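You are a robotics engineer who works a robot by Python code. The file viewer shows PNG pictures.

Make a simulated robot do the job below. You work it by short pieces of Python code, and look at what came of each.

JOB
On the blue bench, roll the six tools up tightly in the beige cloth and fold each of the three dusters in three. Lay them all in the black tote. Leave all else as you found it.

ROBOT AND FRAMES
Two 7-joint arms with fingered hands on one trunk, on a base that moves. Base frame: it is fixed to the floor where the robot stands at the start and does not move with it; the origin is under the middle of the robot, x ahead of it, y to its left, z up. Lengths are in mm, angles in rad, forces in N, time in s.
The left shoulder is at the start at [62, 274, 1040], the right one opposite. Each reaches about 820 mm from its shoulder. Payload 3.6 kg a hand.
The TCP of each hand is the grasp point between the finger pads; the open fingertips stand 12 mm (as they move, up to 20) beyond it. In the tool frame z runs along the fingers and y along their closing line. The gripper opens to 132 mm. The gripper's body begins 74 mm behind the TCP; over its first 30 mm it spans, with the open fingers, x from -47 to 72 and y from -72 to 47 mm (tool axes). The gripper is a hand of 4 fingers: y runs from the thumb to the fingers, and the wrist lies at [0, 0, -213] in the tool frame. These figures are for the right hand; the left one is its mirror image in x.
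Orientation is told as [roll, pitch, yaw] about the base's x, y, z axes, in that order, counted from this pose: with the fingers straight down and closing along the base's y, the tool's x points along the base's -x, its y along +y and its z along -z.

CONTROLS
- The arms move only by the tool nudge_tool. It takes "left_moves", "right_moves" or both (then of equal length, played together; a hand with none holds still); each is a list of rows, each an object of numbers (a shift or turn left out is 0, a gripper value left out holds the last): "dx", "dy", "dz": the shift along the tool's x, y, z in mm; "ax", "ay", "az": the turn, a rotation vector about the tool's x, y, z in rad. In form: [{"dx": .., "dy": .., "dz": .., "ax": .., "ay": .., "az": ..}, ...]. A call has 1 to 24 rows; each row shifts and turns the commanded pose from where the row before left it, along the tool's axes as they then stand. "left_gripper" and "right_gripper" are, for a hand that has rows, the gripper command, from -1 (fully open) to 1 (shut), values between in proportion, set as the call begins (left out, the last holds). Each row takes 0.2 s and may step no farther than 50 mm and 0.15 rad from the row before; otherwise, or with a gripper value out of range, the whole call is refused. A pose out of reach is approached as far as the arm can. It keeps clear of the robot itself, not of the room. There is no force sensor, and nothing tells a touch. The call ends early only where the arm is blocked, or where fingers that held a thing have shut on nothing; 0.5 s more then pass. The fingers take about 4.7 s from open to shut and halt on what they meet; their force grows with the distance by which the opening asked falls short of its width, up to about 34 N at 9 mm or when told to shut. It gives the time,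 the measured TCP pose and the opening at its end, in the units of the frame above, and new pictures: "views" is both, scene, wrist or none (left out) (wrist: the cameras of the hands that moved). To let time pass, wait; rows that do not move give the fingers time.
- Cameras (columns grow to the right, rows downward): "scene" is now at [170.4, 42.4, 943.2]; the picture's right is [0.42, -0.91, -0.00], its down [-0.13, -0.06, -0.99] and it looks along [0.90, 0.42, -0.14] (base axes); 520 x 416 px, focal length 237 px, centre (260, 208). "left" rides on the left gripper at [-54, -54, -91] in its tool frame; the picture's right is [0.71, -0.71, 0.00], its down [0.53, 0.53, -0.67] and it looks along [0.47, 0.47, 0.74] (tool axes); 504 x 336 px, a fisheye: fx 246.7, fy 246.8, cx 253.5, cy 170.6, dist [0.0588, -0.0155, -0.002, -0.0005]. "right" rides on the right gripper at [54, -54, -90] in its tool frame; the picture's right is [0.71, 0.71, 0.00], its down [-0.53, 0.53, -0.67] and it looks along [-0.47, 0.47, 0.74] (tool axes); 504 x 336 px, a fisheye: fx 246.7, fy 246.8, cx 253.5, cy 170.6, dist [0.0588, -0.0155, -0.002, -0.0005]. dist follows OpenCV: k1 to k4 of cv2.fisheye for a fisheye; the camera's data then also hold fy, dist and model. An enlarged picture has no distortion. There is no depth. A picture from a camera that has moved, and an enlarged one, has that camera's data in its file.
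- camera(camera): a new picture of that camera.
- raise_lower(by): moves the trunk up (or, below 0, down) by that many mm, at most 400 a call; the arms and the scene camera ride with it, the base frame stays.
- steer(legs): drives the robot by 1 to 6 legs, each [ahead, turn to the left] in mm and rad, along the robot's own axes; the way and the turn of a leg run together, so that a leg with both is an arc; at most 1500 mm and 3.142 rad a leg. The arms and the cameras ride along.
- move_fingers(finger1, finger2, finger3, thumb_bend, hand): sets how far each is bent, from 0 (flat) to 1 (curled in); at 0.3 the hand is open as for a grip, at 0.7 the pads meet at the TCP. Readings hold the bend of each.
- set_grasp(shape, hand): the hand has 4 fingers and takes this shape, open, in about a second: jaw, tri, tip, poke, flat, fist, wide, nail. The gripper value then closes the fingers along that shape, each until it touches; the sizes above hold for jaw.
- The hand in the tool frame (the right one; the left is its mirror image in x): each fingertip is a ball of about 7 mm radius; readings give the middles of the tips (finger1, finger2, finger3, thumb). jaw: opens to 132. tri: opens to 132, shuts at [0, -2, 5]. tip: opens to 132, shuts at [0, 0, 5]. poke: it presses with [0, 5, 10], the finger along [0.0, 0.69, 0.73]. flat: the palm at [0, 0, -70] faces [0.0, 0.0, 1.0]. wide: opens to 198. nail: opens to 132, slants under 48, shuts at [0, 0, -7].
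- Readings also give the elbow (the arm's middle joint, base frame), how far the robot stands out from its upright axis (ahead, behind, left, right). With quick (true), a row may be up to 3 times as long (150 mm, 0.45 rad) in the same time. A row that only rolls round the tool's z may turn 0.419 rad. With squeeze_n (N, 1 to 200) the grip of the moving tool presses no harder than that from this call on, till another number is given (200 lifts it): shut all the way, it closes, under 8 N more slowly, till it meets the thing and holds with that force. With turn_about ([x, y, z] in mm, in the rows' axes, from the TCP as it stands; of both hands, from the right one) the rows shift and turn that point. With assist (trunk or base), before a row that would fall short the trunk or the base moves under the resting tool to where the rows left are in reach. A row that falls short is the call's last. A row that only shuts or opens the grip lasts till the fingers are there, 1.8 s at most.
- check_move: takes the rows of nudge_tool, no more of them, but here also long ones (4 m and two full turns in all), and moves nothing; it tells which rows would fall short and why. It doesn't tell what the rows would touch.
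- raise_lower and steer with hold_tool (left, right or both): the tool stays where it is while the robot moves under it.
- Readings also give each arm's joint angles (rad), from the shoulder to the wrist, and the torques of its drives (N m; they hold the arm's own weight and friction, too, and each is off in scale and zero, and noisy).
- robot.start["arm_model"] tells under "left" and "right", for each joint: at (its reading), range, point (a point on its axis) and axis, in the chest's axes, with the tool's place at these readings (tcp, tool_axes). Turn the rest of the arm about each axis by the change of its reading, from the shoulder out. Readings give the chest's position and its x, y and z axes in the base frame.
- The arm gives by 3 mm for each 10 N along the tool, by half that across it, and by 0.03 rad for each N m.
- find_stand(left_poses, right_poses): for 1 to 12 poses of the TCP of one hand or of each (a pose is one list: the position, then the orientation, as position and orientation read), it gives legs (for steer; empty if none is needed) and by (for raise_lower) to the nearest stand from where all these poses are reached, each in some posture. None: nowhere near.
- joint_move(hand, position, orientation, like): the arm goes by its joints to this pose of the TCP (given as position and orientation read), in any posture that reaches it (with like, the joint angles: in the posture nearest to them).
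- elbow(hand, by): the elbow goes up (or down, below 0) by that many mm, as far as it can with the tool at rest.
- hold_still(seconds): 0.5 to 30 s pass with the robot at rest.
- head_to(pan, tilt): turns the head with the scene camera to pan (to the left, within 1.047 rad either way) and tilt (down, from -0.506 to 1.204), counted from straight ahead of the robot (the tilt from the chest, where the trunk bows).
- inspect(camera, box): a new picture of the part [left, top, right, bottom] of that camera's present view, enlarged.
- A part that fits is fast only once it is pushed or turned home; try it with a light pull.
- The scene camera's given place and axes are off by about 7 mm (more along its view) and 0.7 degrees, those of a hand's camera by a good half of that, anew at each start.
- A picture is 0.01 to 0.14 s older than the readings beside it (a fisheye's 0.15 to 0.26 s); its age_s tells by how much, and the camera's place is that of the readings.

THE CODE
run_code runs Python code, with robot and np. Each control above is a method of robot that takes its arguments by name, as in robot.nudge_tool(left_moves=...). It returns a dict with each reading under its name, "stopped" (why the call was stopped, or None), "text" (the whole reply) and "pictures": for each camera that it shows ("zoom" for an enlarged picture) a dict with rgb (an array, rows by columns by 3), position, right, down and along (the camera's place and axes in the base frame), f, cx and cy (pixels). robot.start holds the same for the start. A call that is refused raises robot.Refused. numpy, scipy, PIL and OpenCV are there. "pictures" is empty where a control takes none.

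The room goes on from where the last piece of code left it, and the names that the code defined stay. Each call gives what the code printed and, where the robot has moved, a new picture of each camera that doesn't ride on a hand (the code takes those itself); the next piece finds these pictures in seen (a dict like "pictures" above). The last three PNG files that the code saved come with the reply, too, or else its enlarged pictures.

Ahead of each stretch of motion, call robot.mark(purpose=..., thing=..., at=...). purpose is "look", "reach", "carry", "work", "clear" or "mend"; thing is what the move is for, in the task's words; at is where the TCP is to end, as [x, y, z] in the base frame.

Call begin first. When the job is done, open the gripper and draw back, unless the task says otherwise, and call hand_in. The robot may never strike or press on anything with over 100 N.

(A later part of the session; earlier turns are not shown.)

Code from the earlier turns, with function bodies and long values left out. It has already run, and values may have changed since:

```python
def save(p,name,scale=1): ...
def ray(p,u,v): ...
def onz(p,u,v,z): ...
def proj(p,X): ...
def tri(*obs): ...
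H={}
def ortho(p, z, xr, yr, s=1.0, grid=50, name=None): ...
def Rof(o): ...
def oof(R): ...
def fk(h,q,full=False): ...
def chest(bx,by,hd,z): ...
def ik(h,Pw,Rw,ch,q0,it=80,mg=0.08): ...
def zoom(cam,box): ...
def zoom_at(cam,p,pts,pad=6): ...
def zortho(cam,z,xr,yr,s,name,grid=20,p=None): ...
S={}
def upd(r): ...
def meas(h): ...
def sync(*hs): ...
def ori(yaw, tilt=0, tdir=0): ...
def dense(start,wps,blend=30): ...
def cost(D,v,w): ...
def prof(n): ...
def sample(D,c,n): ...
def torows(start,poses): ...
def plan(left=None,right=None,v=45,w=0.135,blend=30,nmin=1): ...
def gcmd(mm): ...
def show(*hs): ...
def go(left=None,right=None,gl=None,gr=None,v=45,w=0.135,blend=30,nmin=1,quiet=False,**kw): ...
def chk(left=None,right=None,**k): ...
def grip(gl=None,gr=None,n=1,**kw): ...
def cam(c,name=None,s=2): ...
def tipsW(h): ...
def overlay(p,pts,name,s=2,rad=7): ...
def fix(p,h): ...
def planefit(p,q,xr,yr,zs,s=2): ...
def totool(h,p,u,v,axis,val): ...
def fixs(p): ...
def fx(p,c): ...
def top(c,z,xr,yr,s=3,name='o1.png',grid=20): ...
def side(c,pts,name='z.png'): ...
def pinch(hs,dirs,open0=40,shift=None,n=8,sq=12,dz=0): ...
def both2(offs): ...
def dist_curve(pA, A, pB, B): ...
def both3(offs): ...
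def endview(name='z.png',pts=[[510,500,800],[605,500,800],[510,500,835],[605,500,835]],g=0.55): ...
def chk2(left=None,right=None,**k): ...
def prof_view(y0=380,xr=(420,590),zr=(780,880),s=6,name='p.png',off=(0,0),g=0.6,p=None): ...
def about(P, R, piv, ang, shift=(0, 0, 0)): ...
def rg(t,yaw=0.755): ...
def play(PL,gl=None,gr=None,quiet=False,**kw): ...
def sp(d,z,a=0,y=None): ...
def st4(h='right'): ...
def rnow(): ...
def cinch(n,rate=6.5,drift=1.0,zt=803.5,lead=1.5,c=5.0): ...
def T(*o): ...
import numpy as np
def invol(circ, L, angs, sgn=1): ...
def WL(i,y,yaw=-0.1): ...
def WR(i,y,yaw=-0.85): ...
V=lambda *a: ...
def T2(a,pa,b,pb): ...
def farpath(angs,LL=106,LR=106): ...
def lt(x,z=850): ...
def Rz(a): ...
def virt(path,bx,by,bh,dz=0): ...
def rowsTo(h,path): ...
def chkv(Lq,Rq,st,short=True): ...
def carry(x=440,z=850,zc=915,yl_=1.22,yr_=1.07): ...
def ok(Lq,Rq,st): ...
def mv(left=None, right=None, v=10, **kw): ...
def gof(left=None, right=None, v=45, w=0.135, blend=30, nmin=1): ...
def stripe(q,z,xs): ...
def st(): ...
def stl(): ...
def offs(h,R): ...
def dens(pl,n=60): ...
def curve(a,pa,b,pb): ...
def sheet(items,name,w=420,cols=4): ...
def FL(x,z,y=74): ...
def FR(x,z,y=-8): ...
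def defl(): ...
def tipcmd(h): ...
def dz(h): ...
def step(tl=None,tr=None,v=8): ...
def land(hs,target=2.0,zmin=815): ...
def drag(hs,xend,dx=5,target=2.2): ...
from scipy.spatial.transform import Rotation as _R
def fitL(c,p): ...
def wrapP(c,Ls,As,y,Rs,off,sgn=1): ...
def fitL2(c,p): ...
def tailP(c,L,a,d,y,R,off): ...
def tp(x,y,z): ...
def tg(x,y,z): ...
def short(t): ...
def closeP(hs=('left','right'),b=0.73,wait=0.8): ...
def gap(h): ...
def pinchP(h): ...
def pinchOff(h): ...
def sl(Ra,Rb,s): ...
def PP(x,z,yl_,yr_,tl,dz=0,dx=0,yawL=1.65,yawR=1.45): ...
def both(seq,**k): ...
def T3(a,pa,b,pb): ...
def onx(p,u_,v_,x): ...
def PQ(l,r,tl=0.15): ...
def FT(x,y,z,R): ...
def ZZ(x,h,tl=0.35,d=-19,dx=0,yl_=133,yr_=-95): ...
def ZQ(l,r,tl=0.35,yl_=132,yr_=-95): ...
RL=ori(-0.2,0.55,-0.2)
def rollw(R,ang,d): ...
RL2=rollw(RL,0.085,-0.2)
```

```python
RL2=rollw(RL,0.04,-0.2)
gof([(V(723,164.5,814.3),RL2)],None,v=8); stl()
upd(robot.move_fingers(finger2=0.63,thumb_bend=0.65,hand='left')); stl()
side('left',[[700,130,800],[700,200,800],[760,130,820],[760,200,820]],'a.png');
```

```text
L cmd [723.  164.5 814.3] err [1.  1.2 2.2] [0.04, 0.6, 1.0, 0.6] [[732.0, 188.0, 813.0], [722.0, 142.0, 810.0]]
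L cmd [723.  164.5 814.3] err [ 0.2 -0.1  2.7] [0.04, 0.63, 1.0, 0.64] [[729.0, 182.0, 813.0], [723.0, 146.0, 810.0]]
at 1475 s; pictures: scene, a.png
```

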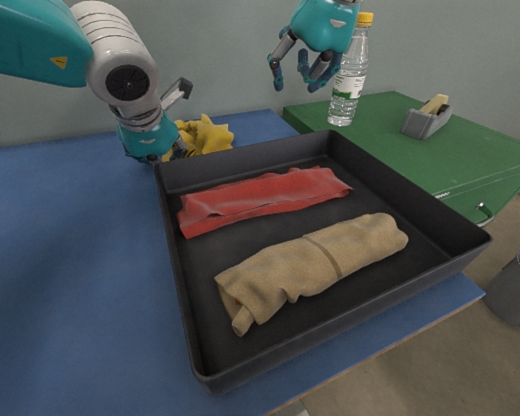

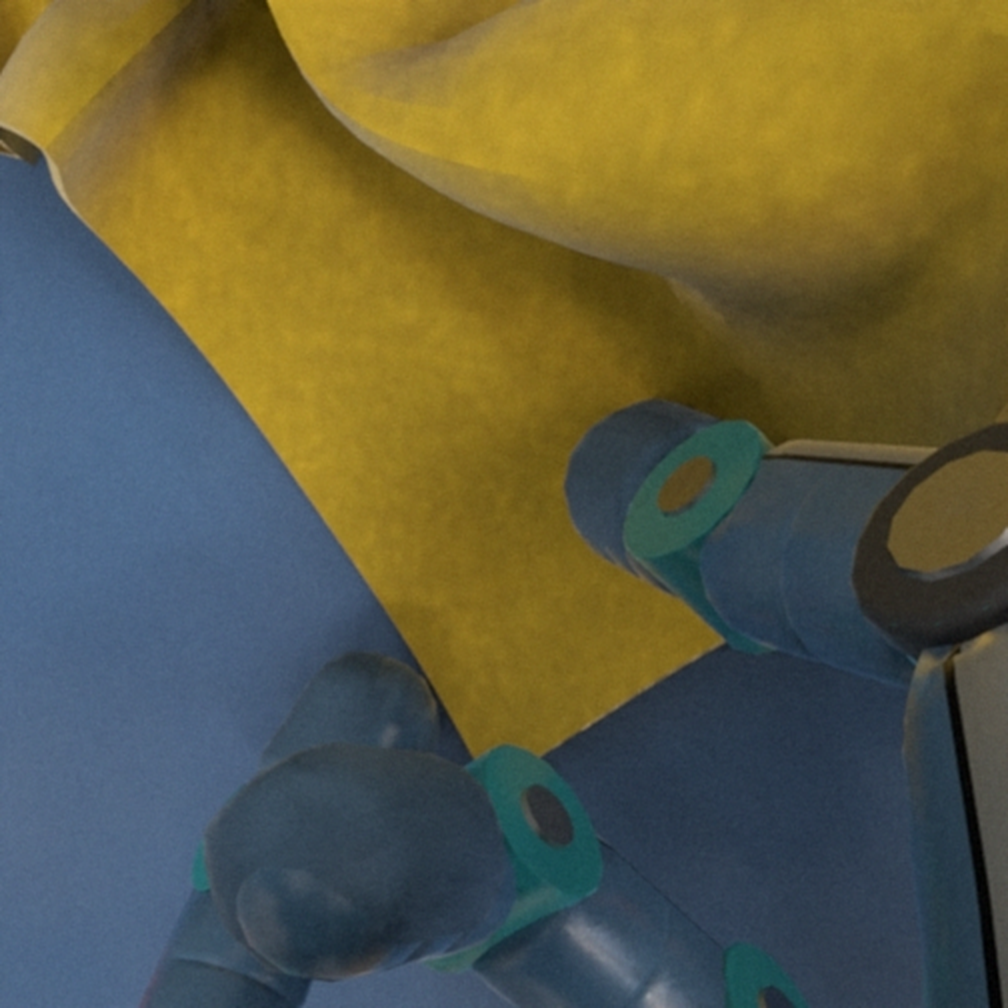

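```python
RL2=rollw(RL,-0.005,-0.2)
gof([(V(723,164.5,814.2),RL2)],None,v=8); stl()
closeP(('left',),0.73,0.8); print(gap('left')); stl()
side('left',[[700,130,800],[700,200,800],[760,130,820],[760,200,820]],'a.png');
```

```text
L cmd [723.  164.5 814.2] err [0.9 1.  2. ] [0.04, 0.63, 1.0, 0.65] [[730.0, 183.0, 811.0], [724.0, 147.0, 811.0]]
12.2
L cmd [723.  164.5 814.2] err [0.7 1.  1.4] [0.04, 0.71, 1.0, 0.76] [[726.0, 170.0, 812.0], [726.0, 158.0, 811.0]]
at 1477 s; pictures: scene, a.png
```

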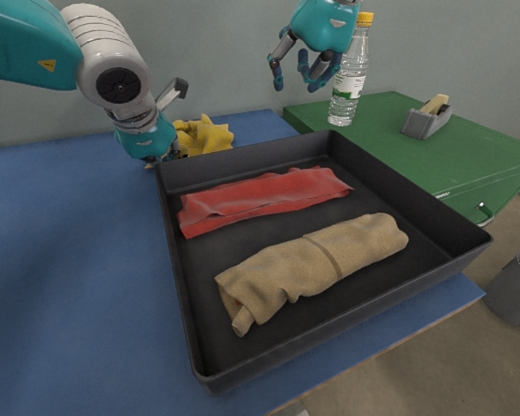

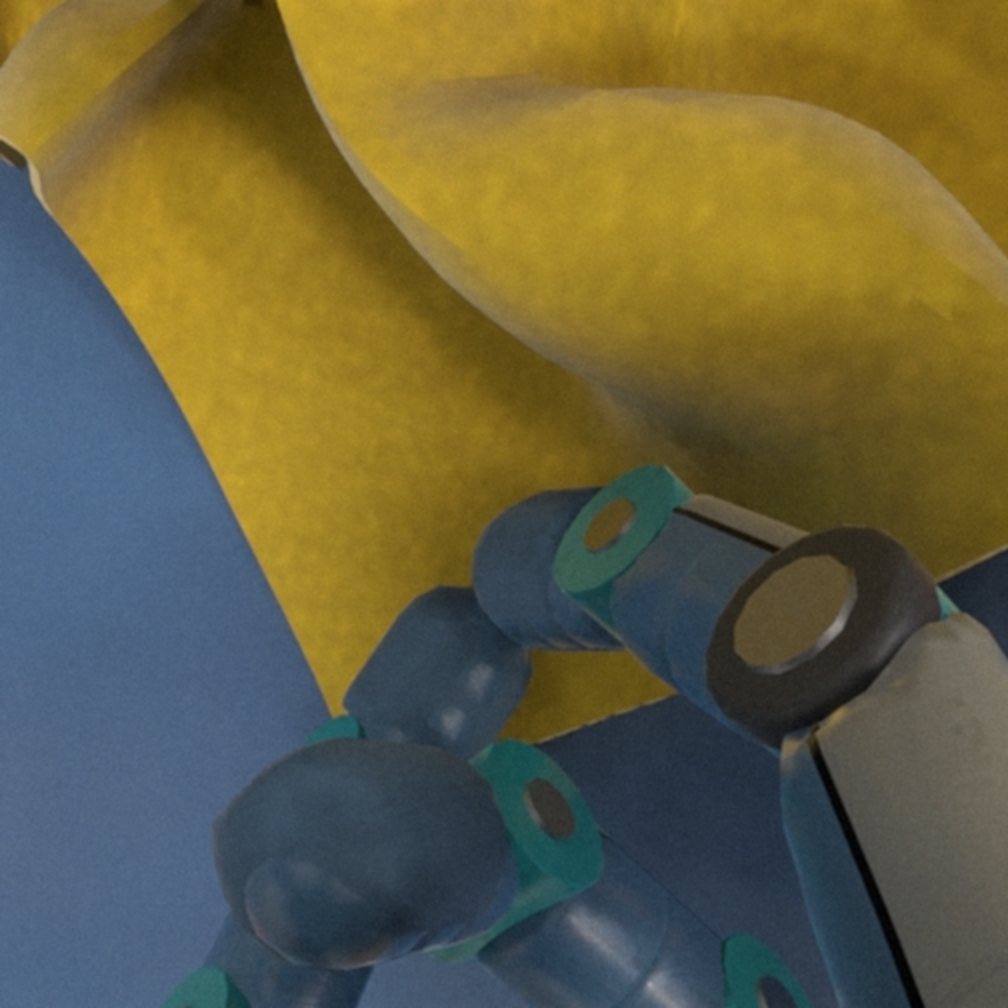

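```python
gof([(V(723,163,821),RL2)],None,v=8)
upd(robot.move_fingers(finger2=0.58,thumb_bend=0.56,hand='left'))
upd(robot.move_fingers(finger2=0.61,thumb_bend=0.61,hand='left'))
stl()
top('left',804,(690,780),(120,210),7,'a.png',grid=10);
```

```text
L cmd [723. 163. 821.] err [0.9 1.3 0.7] [0.04, 0.61, 1.0, 0.6] [[731.0, 186.0, 818.0], [721.0, 142.0, 818.0]]
at 1480 s; pictures: scene, a.png
```

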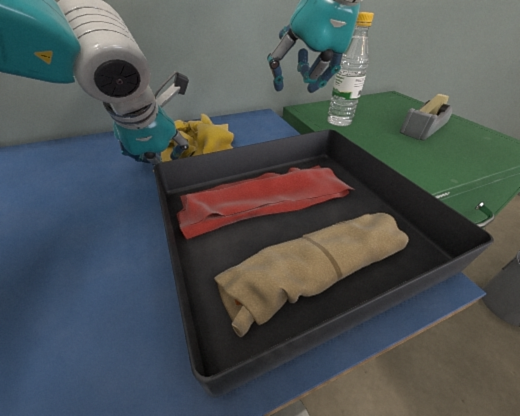

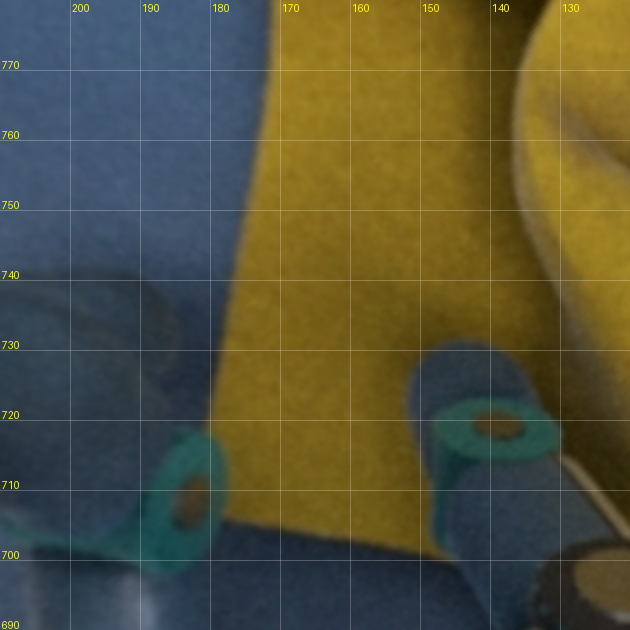

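```python
l=[(V(718,152,821),RL2),(V(718,152,813),RL2)]
t=chk2(l,None); print(short(t))
if t.startswith('every'):
    gof(l,None,v=8,blend=3); stl()
    closeP(('left',),0.73,0.8); print(gap('left')); stl()
side('left',[[690,120,800],[690,200,800],[760,120,820],[760,200,820]],'a.png');
```

```text
ok
L cmd [718. 152. 813.] err [1.1 1.4 1.5] [0.04, 0.61, 1.0, 0.6] [[727.0, 175.0, 810.0], [718.0, 132.0, 810.0]]
19.3
L cmd [718. 152. 813.] err [0.9 0.7 1.8] [0.04, 0.7, 1.0, 0.7] [[724.0, 159.0, 811.0], [719.0, 140.0, 811.0]]
at 1484 s; pictures: scene, a.png
```

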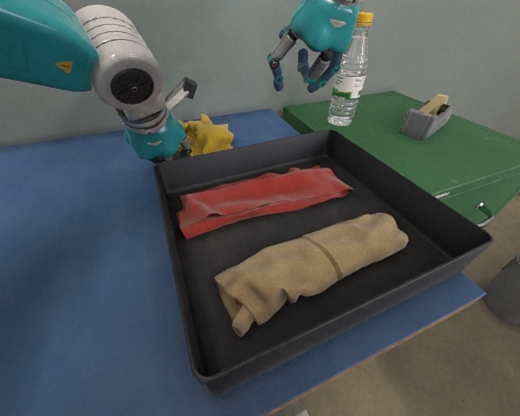

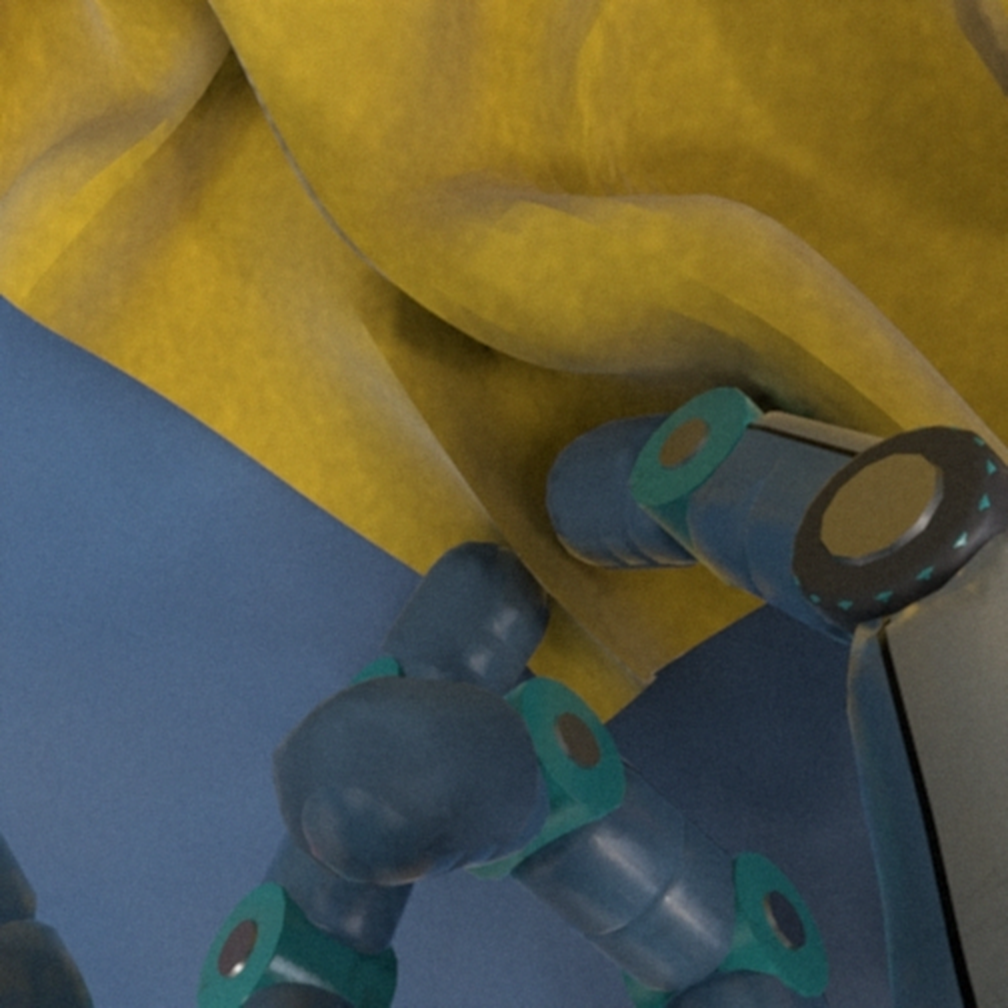

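```python
upd(robot.move_fingers(finger2=0.75,thumb_bend=0.76,hand='left')); print(gap('left')); stl()
gof([(V(718,152,815),RL2)],None,v=8); print(gap('left')); stl()
side('left',[[690,120,800],[690,200,800],[760,120,820],[760,200,820]],'a.png');
```

```text
12.9
L cmd [718. 152. 813.] err [1.2 1.2 0.7] [0.04, 0.71, 1.0, 0.7] [[723.0, 159.0, 810.0], [719.0, 147.0, 811.0]]
12.9
L cmd [718. 152. 815.] err [1.2 1.7 0.1] [0.04, 0.71, 1.0, 0.7] [[723.0, 160.0, 812.0], [719.0, 147.0, 812.0]]
at 1486 s; pictures: scene, a.png
```

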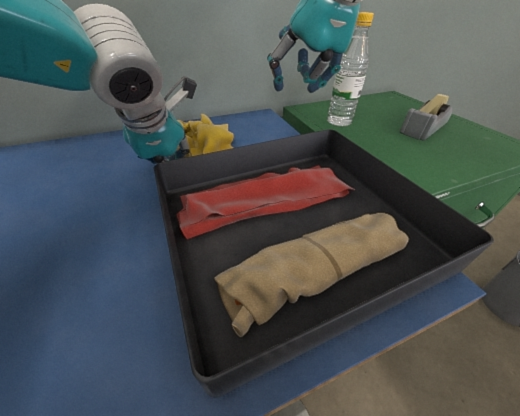

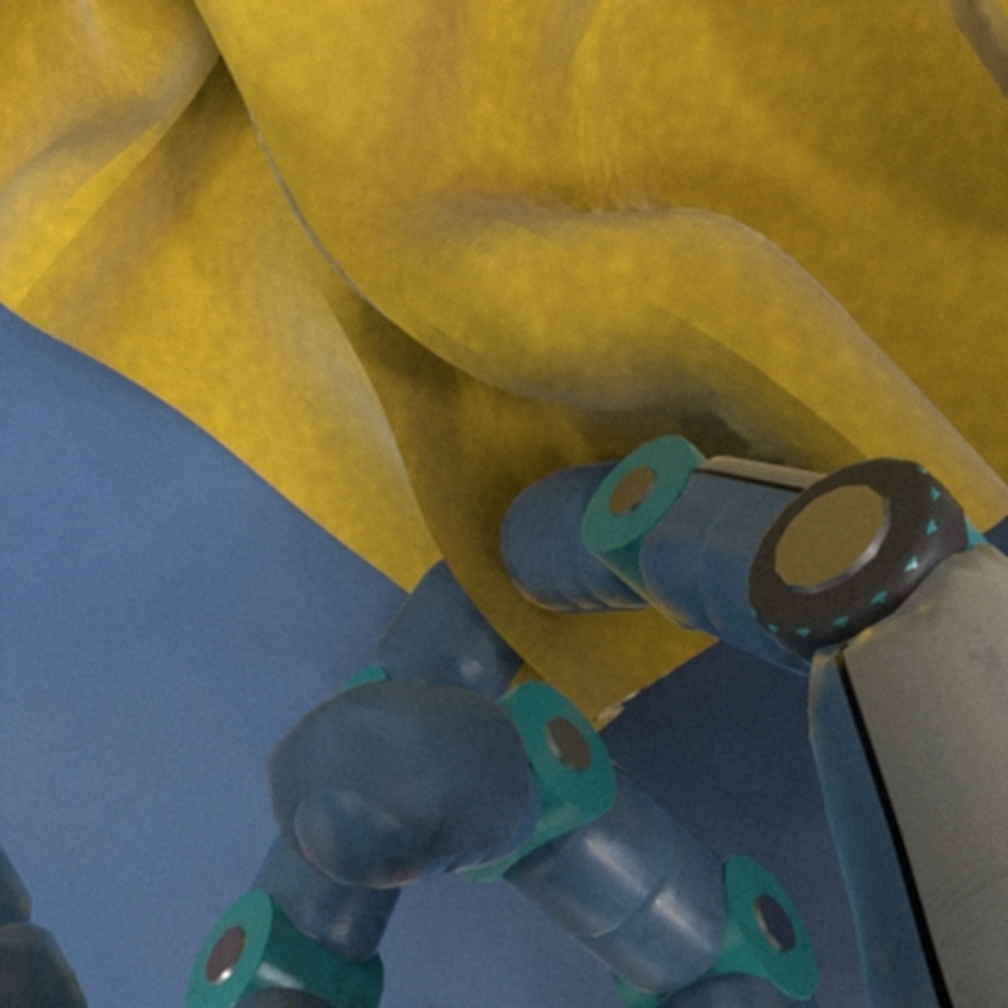

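```python
robot.mark(purpose='reach',thing='yellow duster, near right corner',at=[706,39,812])
RR=ori(3.18,0.44,0.04)
l=[(V(716,170,840),sl(RL2,ori(0.4,0.52,-0.1),0.3)),(V(712,222,862),ori(0.4,0.52,-0.1))]; r=[(V(690,-20,915),RR),(V(704,30,865),RR)]
t=chk2(l,r); print(short(t), short(chk2(None,r+[(V(706,39,810),RR)])))
if t.startswith('every'):
    gof(l,r,v=20); print(gap('left')); stl(); st()
    cam('left','a.png'); cam('right','b.png'); top('right',801,(670,770),(-10,100),6,'c.png',grid=10)
```

```text
row 3: joint 3, 7 at its end (1 is at the shoulder); short by 11.0 mm and 0.035 rad row 3: joint 3, 7 at its end (1 is at the shoulder); short by 42.0 mm and 0.035 rad
at 1486 s; pictures: scene
```

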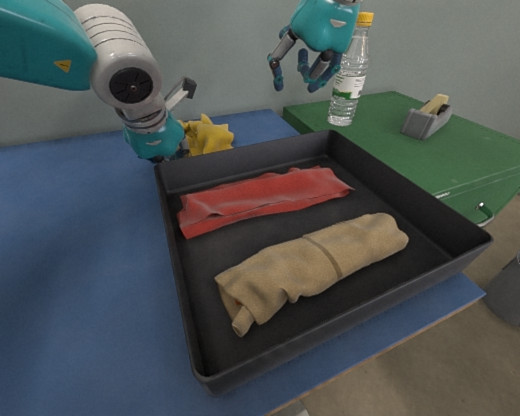

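```python
print(S['right_joint angles'])
for tl in (0.45,0.5,0.55):
  for yw,td in ((3.18,0.04),(3.26,0.12),(3.3,0.2),(3.1,0.0)):
    R_=ori(yw,tl,td); Rm_=ori(yw,max(tl,0.55),td)
    print(tl,yw,td,short(chk2(None,[(V(675,-25,905),Rm_),(V(704,30,860),Rm_),(V(706,39,810),R_)])))
```

```text
[1.93, 1.054, -2.302, 1.96, 1.115, -0.565, -3.011]
0.45 3.18 0.04 ok
0.45 3.26 0.12 ok
0.45 3.3 0.2 ok
0.45 3.1 0.0 ok
0.5 3.18 0.04 ok
0.5 3.26 0.12 ok
0.5 3.3 0.2 ok
0.5 3.1 0.0 ok
0.55 3.18 0.04 ok
0.55 3.26 0.12 ok
0.55 3.3 0.2 ok
0.55 3.1 0.0 ok
at 1486 s; pictures: scene
```

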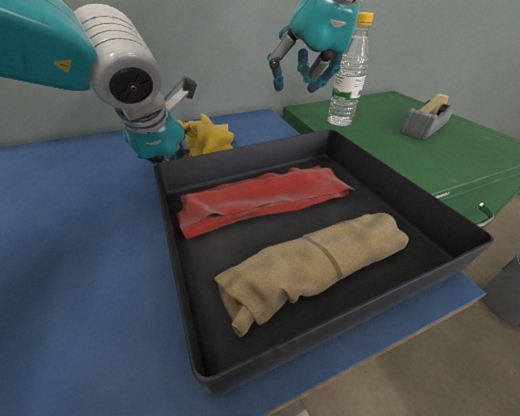

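```python
RR=ori(3.18,0.45,0.04); Rm_=ori(3.18,0.55,0.04)
l=[(V(716,170,840),sl(RL2,ori(0.4,0.52,-0.1),0.3)),(V(712,222,862),ori(0.4,0.52,-0.1))]; r=[(V(675,-30,908),Rm_),(V(705,28,858),ori(3.18,0.52,0.04))]
t=chk2(l,r); print(short(t))
if t.startswith('every'):
    gof(l,r,v=20); print(gap('left')); stl(); st()
    cam('left','a.png'); cam('right','b.png'); top('right',801,(670,770),(-10,100),6,'c.png',grid=10)
```

```text
ok
12.9
L cmd [712. 222. 862.] err [1.2 1.  1.2] [0.04, 0.7, 1.0, 0.7] [[714.0, 229.0, 858.0], [716.0, 217.0, 862.0]]
cmd [705.  28. 858.] err [1.9 0.8 0.6] [0.0, 0.56, 1.0, 0.57] [[710.0, -1.0, 855.0], [709.0, 57.0, 854.0]]
at 1488 s; pictures: scene, a.png, b.png, c.png
```

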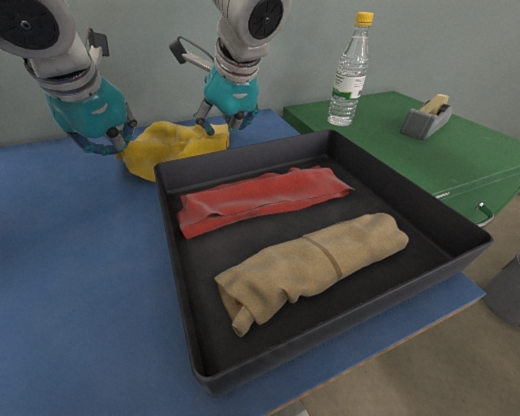

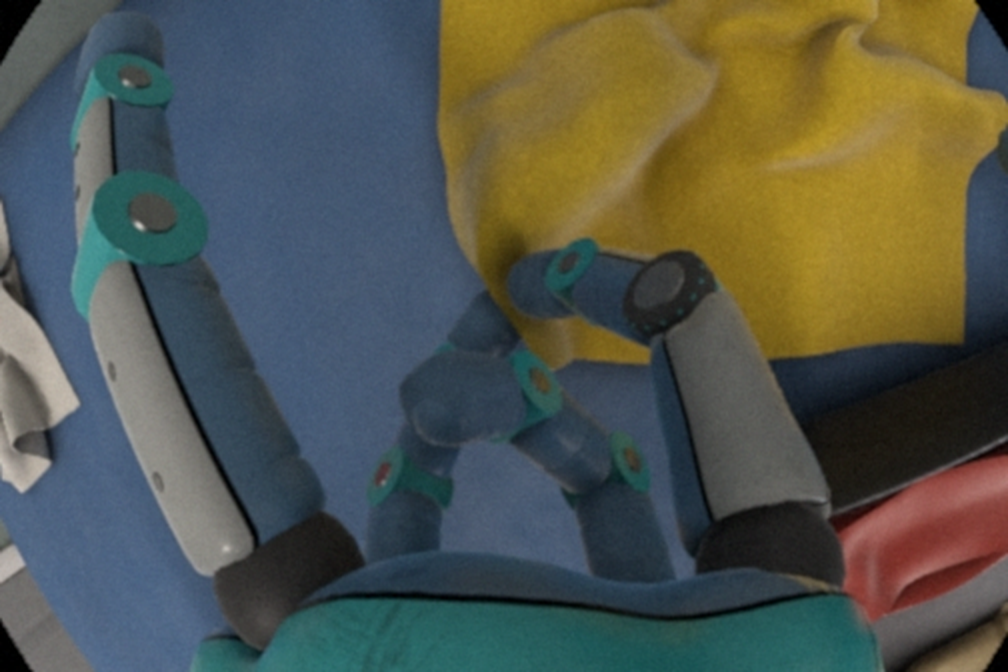

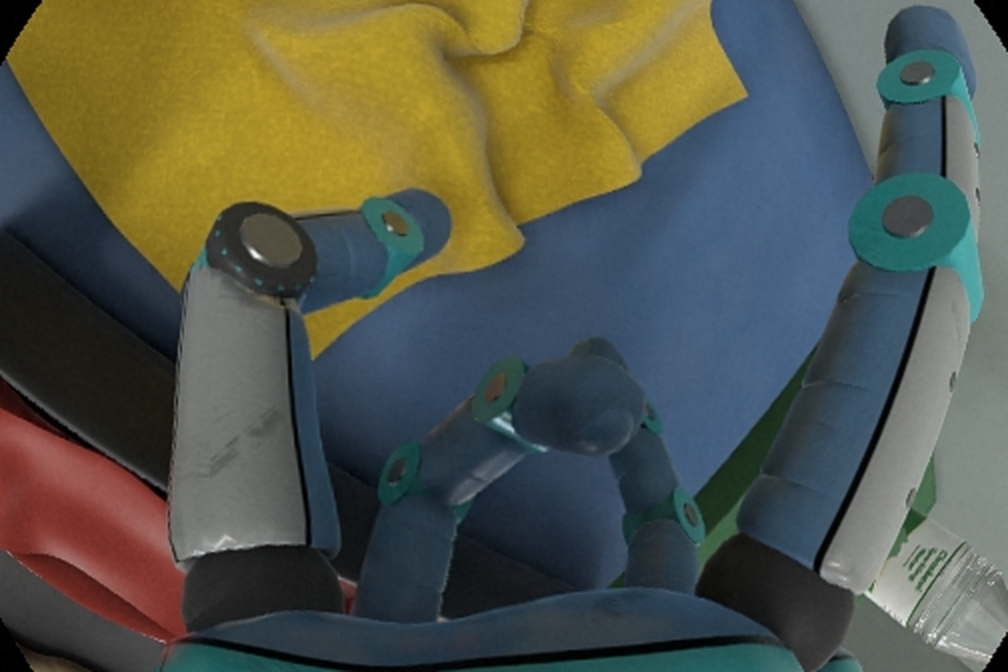

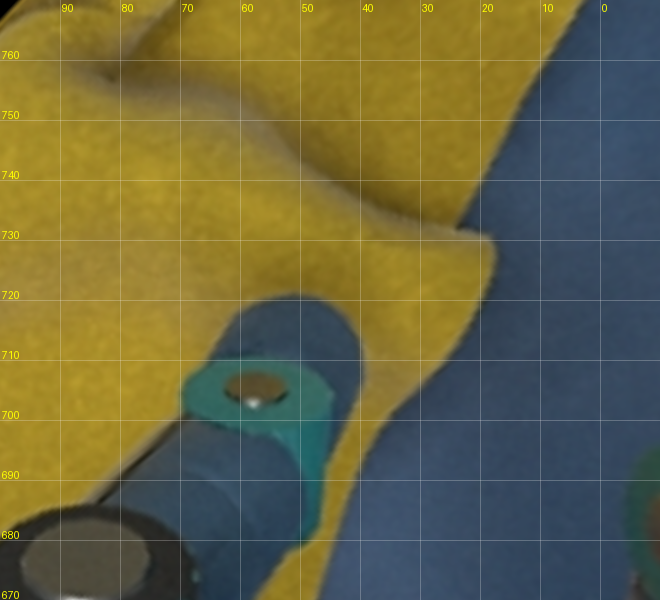

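```python
offL=pinchOff('left')
robot.mark(purpose='carry',thing='yellow duster, lift to hang',at=[560,300,1200])
Rside=ori(1.57,1.2,1.2)
l=[(V(700,235,960),ori(0.8,0.6,0)),(V(630,280,1120),ori(1.3,0.6,-0.3)),(V(560,300,1205),ori(1.52,0.7,-1.0))]
r=[(V(670,0,920),ori(3.0,0.6,0.1)),(V(600,10,975),ori(2.3,0.75,0.6)),(V(530,90,975),ori(1.75,1.1,1.2))]
print(chk2(l,None)); print(chk2(None,r)); print(chk2(l,r))
```

```text
every row is in reach
every row is in reach
every row is in reach
at 1488 s; pictures: scene
```

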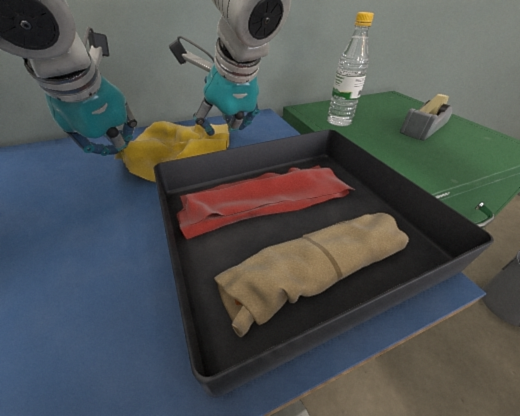

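```python
gof(l,r,v=32)
upd(robot.head_to(pan=0.1,tilt=0.2))
print(gap('left')); stl(); st()
cam('scene','a.png'); cam('right','b.png'); cam('left','c.png');
```

```text
12.9
L cmd [ 560.  300. 1205.] err [1.7 1.2 1.3] [0.04, 0.7, 1.0, 0.7] [[557.0, 299.0, 1200.0], [568.0, 300.0, 1207.0]]
cmd [530.  90. 975.] err [2.1 0.8 0.9] [0.0, 0.56, 1.0, 0.57] [[507.0, 97.0, 961.0], [559.0, 93.0, 986.0]]
at 1495 s; pictures: scene, a.png, b.png, c.png
```

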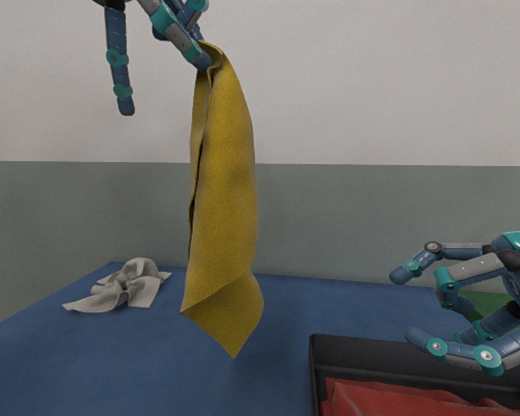

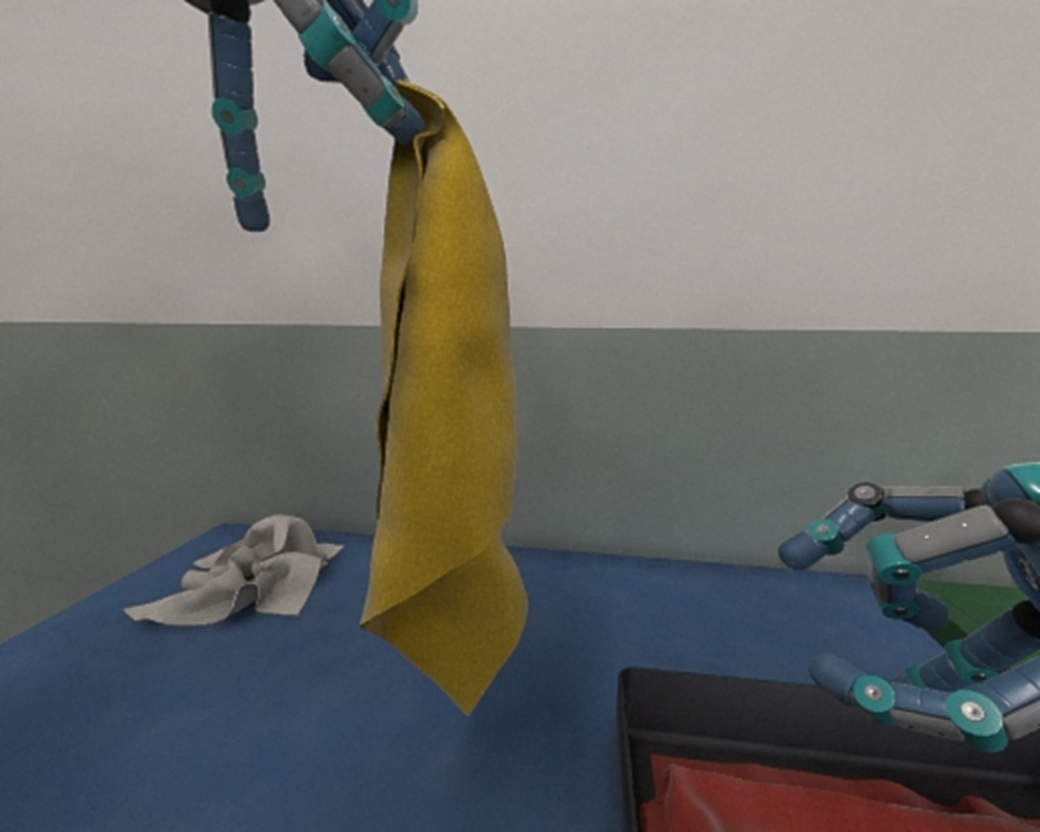

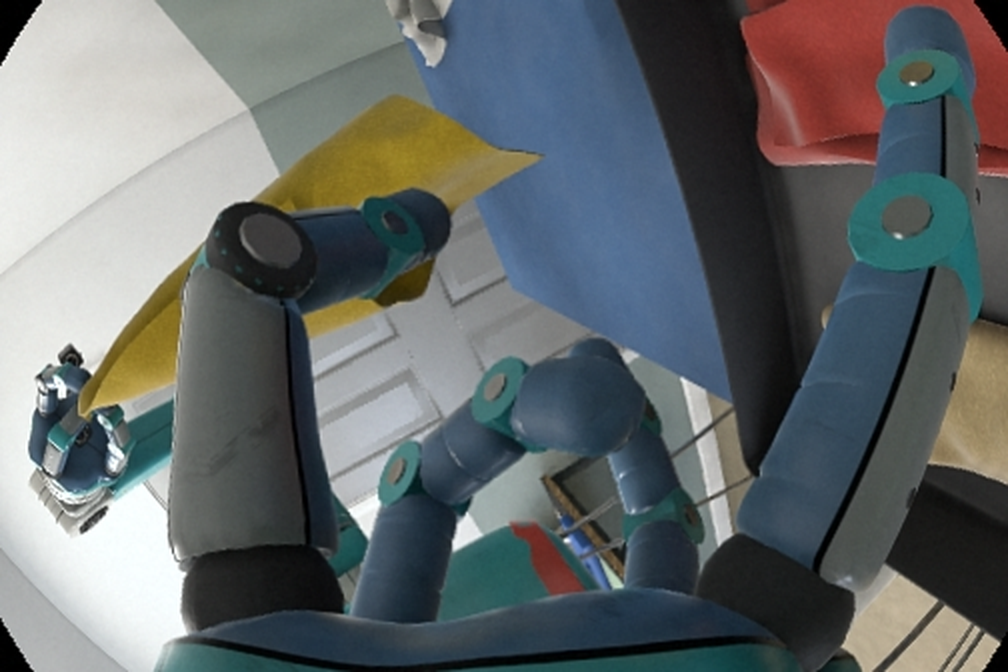

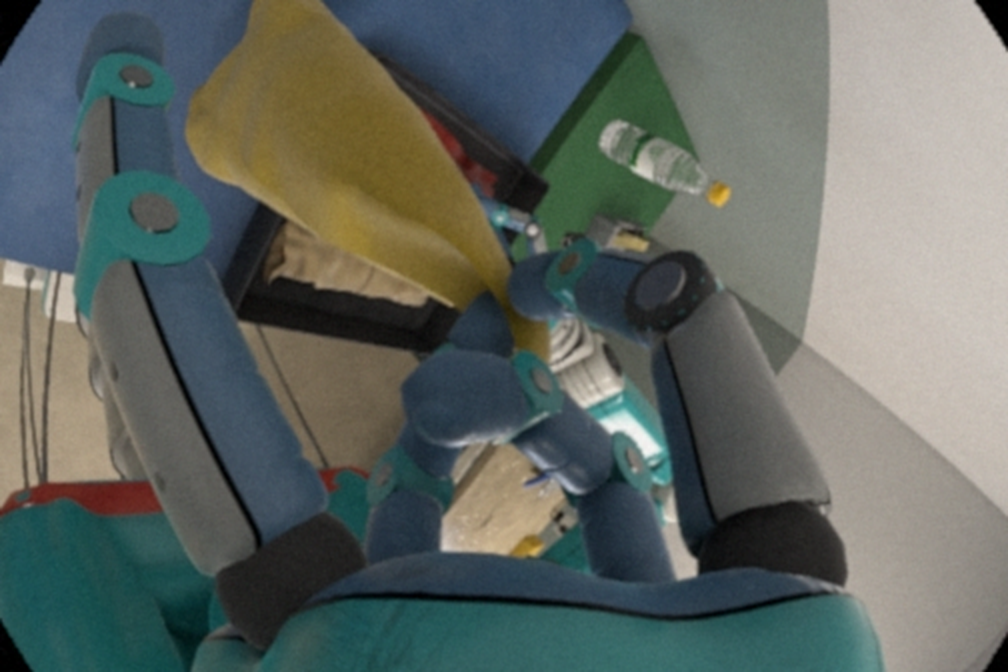

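```python
ps=fx(H['scene'],'scene'); pl=fx(H['left'],'left'); pr=fx(H['right'],'right')
print('bottom',T3(ps,(469,716),pr,(543,155)))
print('corner',T3(ps,(361,626),pr,(385,305)),T3(ps,(361,626),pr,(428,292)),T3(ps,(361,626),pl,(190,125)))
print(S["left joints allow a turn about the tool's z of"])
for yw in (3.2,3.5):
  for X in (600,630):
    l=[(V((560+X)/2,290,1210),ori(2.4,0.65,-0.3)),(V(X,280,1215),ori(yw,0.7,0.2))]
    print(yw,X,short(chk2(l,None)))
for yw in (0.3,0.6,0.9):
    r=[(V(520,150,975),ori((1.75+yw)/2,1.25,(1.2+yw)/2)),(V(585,240,965),ori(yw,1.4,yw))]
    print(yw,short(chk2(None,r)))
```

```text
bottom (array([555.8, 273.3, 869.3]), [4.7, 4.7])
corner (array([499.7, 308.4, 985.7]), [17.4, 17.4]) (array([501.8, 312.1, 967. ]), [3.6, 3.6]) (array([521.3, 319.4, 949.3]), [2.5, 2.5])
[4.189, -1.745]
3.2 600 ok
3.2 630 ok
3.5 600 ok
3.5 630 ok
0.3 ok
0.6 ok
0.9 ok
at 1495 s; pictures: scene
```

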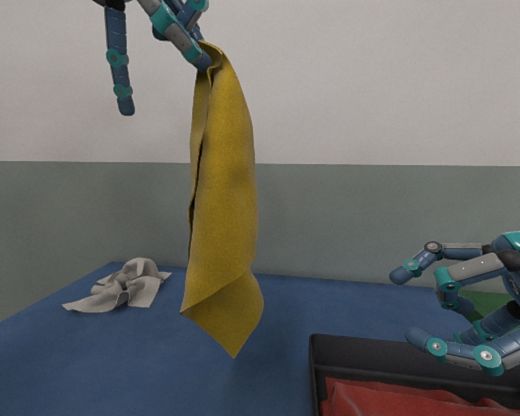

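```python
robot.mark(purpose='reach',thing='yellow duster, second corner',at=[590,230,975])
l=[(V(575,295,1210),ori(2.4,0.65,-0.3)),(V(590,290,1215),ori(3.27,0.7,0.3))]
r=[(V(520,130,980),ori(1.2,1.25,0.9)),(V(520,175,985),ori(0.6,1.4,0.6))]
t=chk2(l,r); print(short(t))
if t.startswith('every'):
    gof(l,r,v=25,w=0.11); upd(robot.hold_still(seconds=0.8))
    print(gap('left')); stl(); st()
    cam('scene','a.png'); cam('right','b.png'); cam('left','c.png');
```

```text
ok
11.3
L cmd [ 590.  290. 1215.] err [1.2 1.  1.3] [0.04, 0.7, 1.0, 0.7] [[595.0, 285.0, 1212.0], [592.0, 296.0, 1214.0]]
cmd [520. 175. 985.] err [1.9 1.2 0.5] [0.0, 0.56, 1.0, 0.57] [[509.0, 203.0, 985.0], [542.0, 156.0, 984.0]]
at 1502 s; pictures: scene, a.png, b.png, c.png
```

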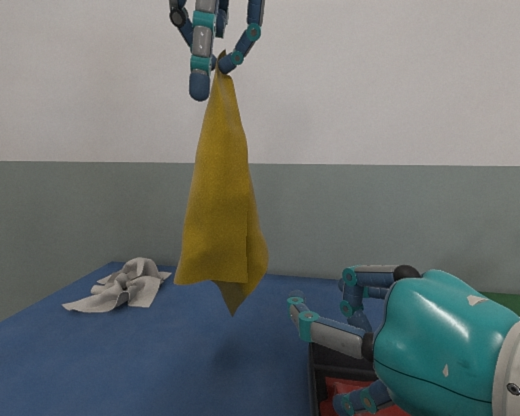

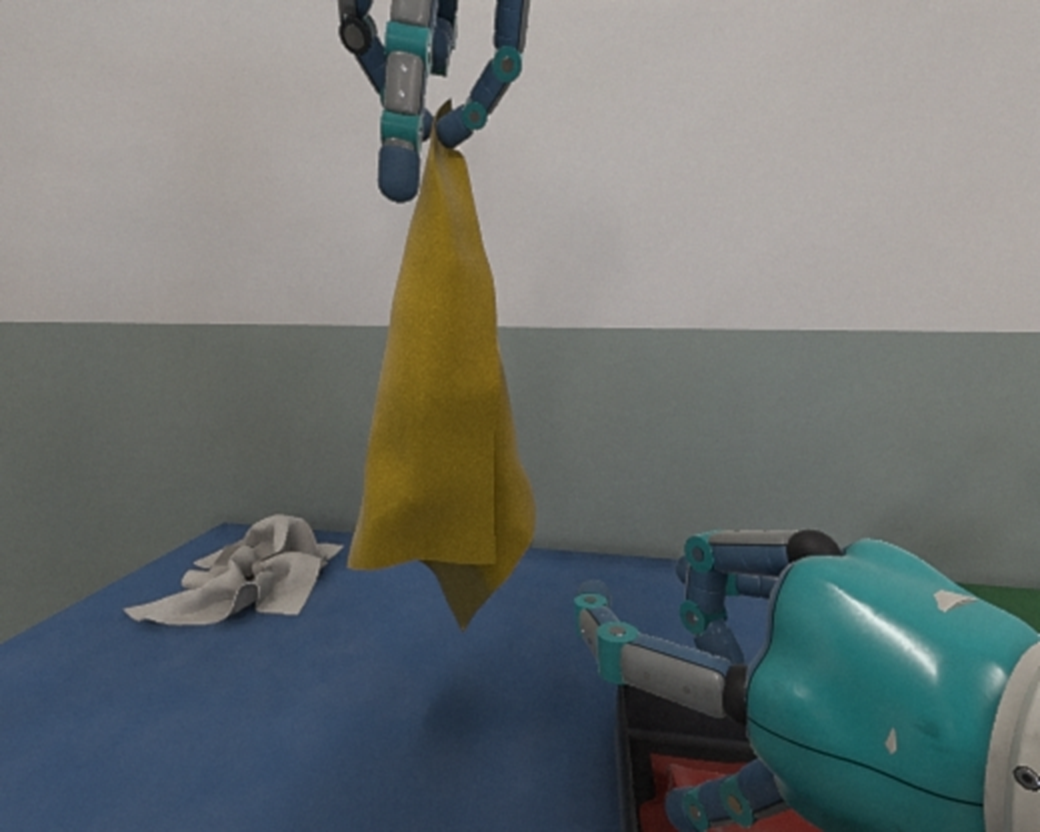

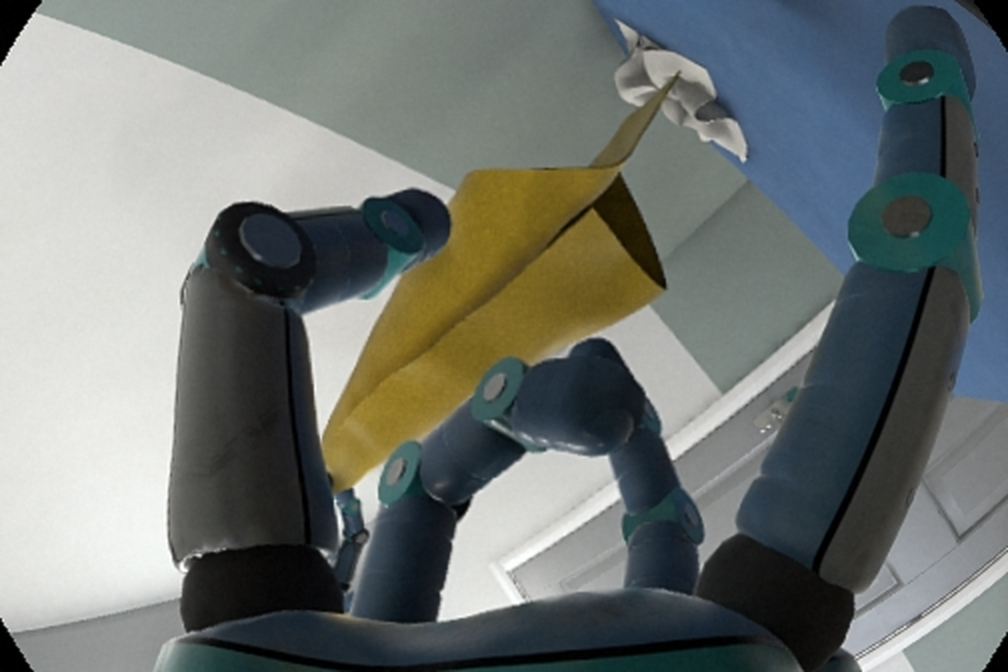

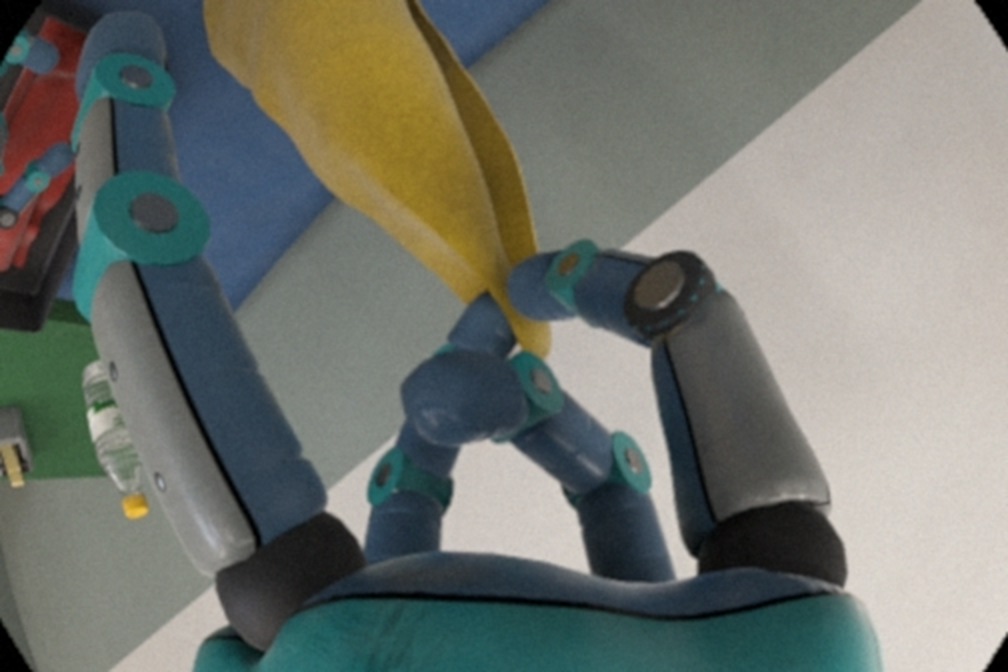

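```python
pz=[[540,220,880],[540,350,880],[620,220,1060],[620,350,1060]]
zs=side('scene',pz,'a.png'); zr=side('right',pz,'b.png'); side('scene',[[585,265,1160],[585,315,1160],[600,265,1240],[600,315,1240]],'c.png');
```

```text
at 1502 s; pictures: a.png, b.png, c.png
```

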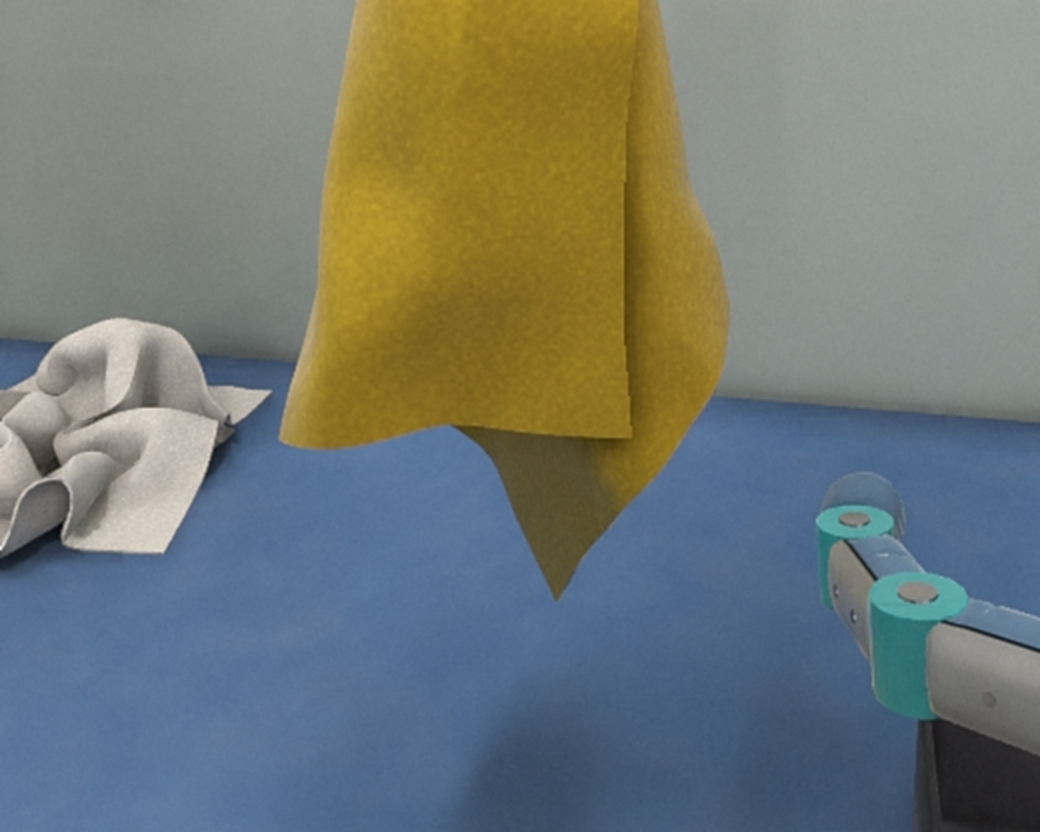

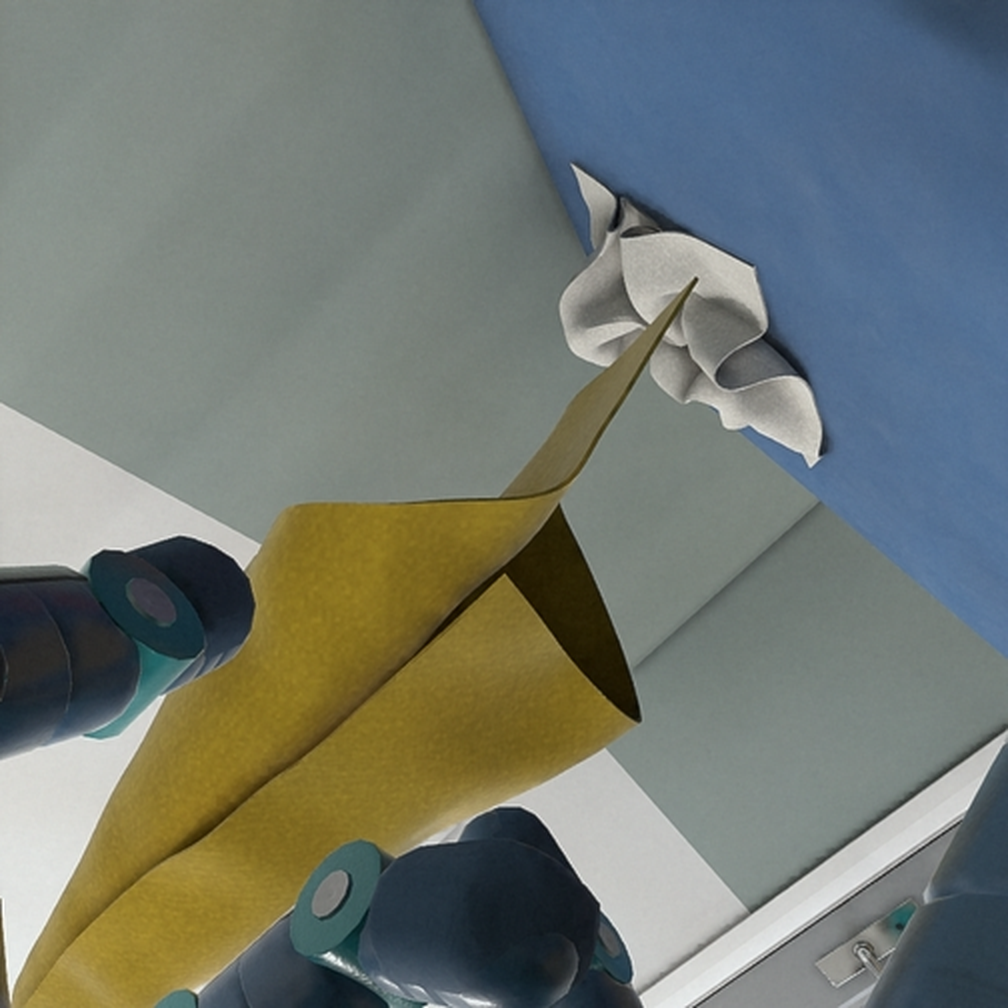

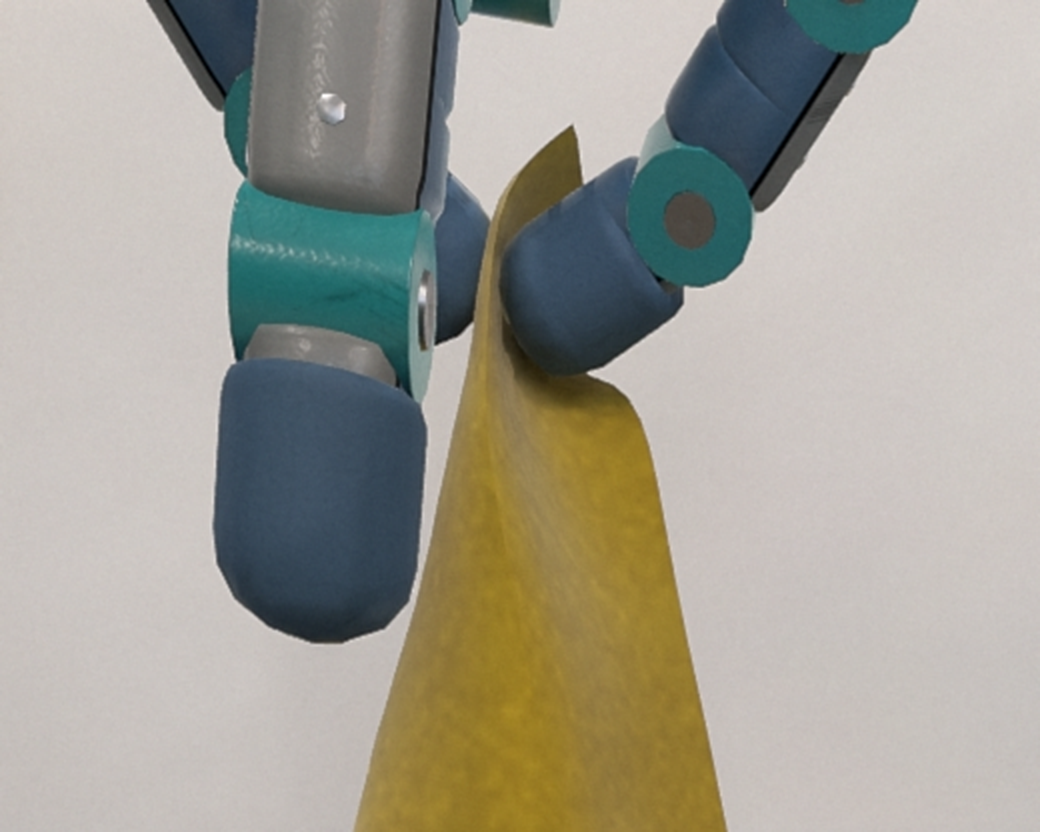

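```python
print('bottom',T2(zs,(557,600),zr,(697,278)))
print('flap corner',T2(zs,(631,438),zr,(505,574)))
curve(zs,[(585,555),(620,512),(670,460)],zr,[(697,278),(620,410),(570,482),(530,497),(400,501),(290,505)])
curve(zs,[(530,545),(497,468)],zr,[(697,278),(660,315),(575,398),(540,450),(500,495)])
```

```text
bottom (array([615.7, 287.6, 878.9]), [1.9, 1.9])
flap corner (array([574.9, 256.6, 958.6]), [1.1, 1.1])
(585, 555) [602.2 275.9 902.8] [0.1, 0.1] [650. 358.]
(620, 512) [586.3 262.2 928.2] [0.2, 0.2] [590. 453.]
(670, 460) [582.7 247.6 947. ] [0.1, 0.1] [515. 497.]
(530, 545) [625.1 299.  889. ] [0.1, 0.1] [657. 317.]
(497, 468) [635.  312.1 909.8] [0.2, 0.2] [588. 385.]
at 1502 s; pictures: none, as the robot has not moved
```

```python
Rl=ori(3.27,0.95,0.25); Ra=ori(0.38,1.62,0.38)
l=[(V(590,290,1300),Rl),(V(590,290,1305),Rl)]
r=[(V(515,190,985),ori(0.5,1.5,0.5)),(V(552,262,988),Ra)]
t=chk2(l,r); print(short(t)); print(short(chk2(None,r+[(V(610,285,990),Ra)])))
if t.startswith('every'):
    gof(l,r,v=22,blend=15); upd(robot.hold_still(seconds=0.8))
    print(gap('left')); stl(); st()
    pz=[[570,240,950],[570,340,950],[640,240,1070],[640,340,1070]]
    zs=side('scene',pz,'a.png'); zr=side('right',pz,'b.png')
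```

```text
row 3: joint 1, 7 at its end (1 is at the shoulder); short by 21.0 mm and 0.07 rad
ok
at 1502 s; pictures: scene
```

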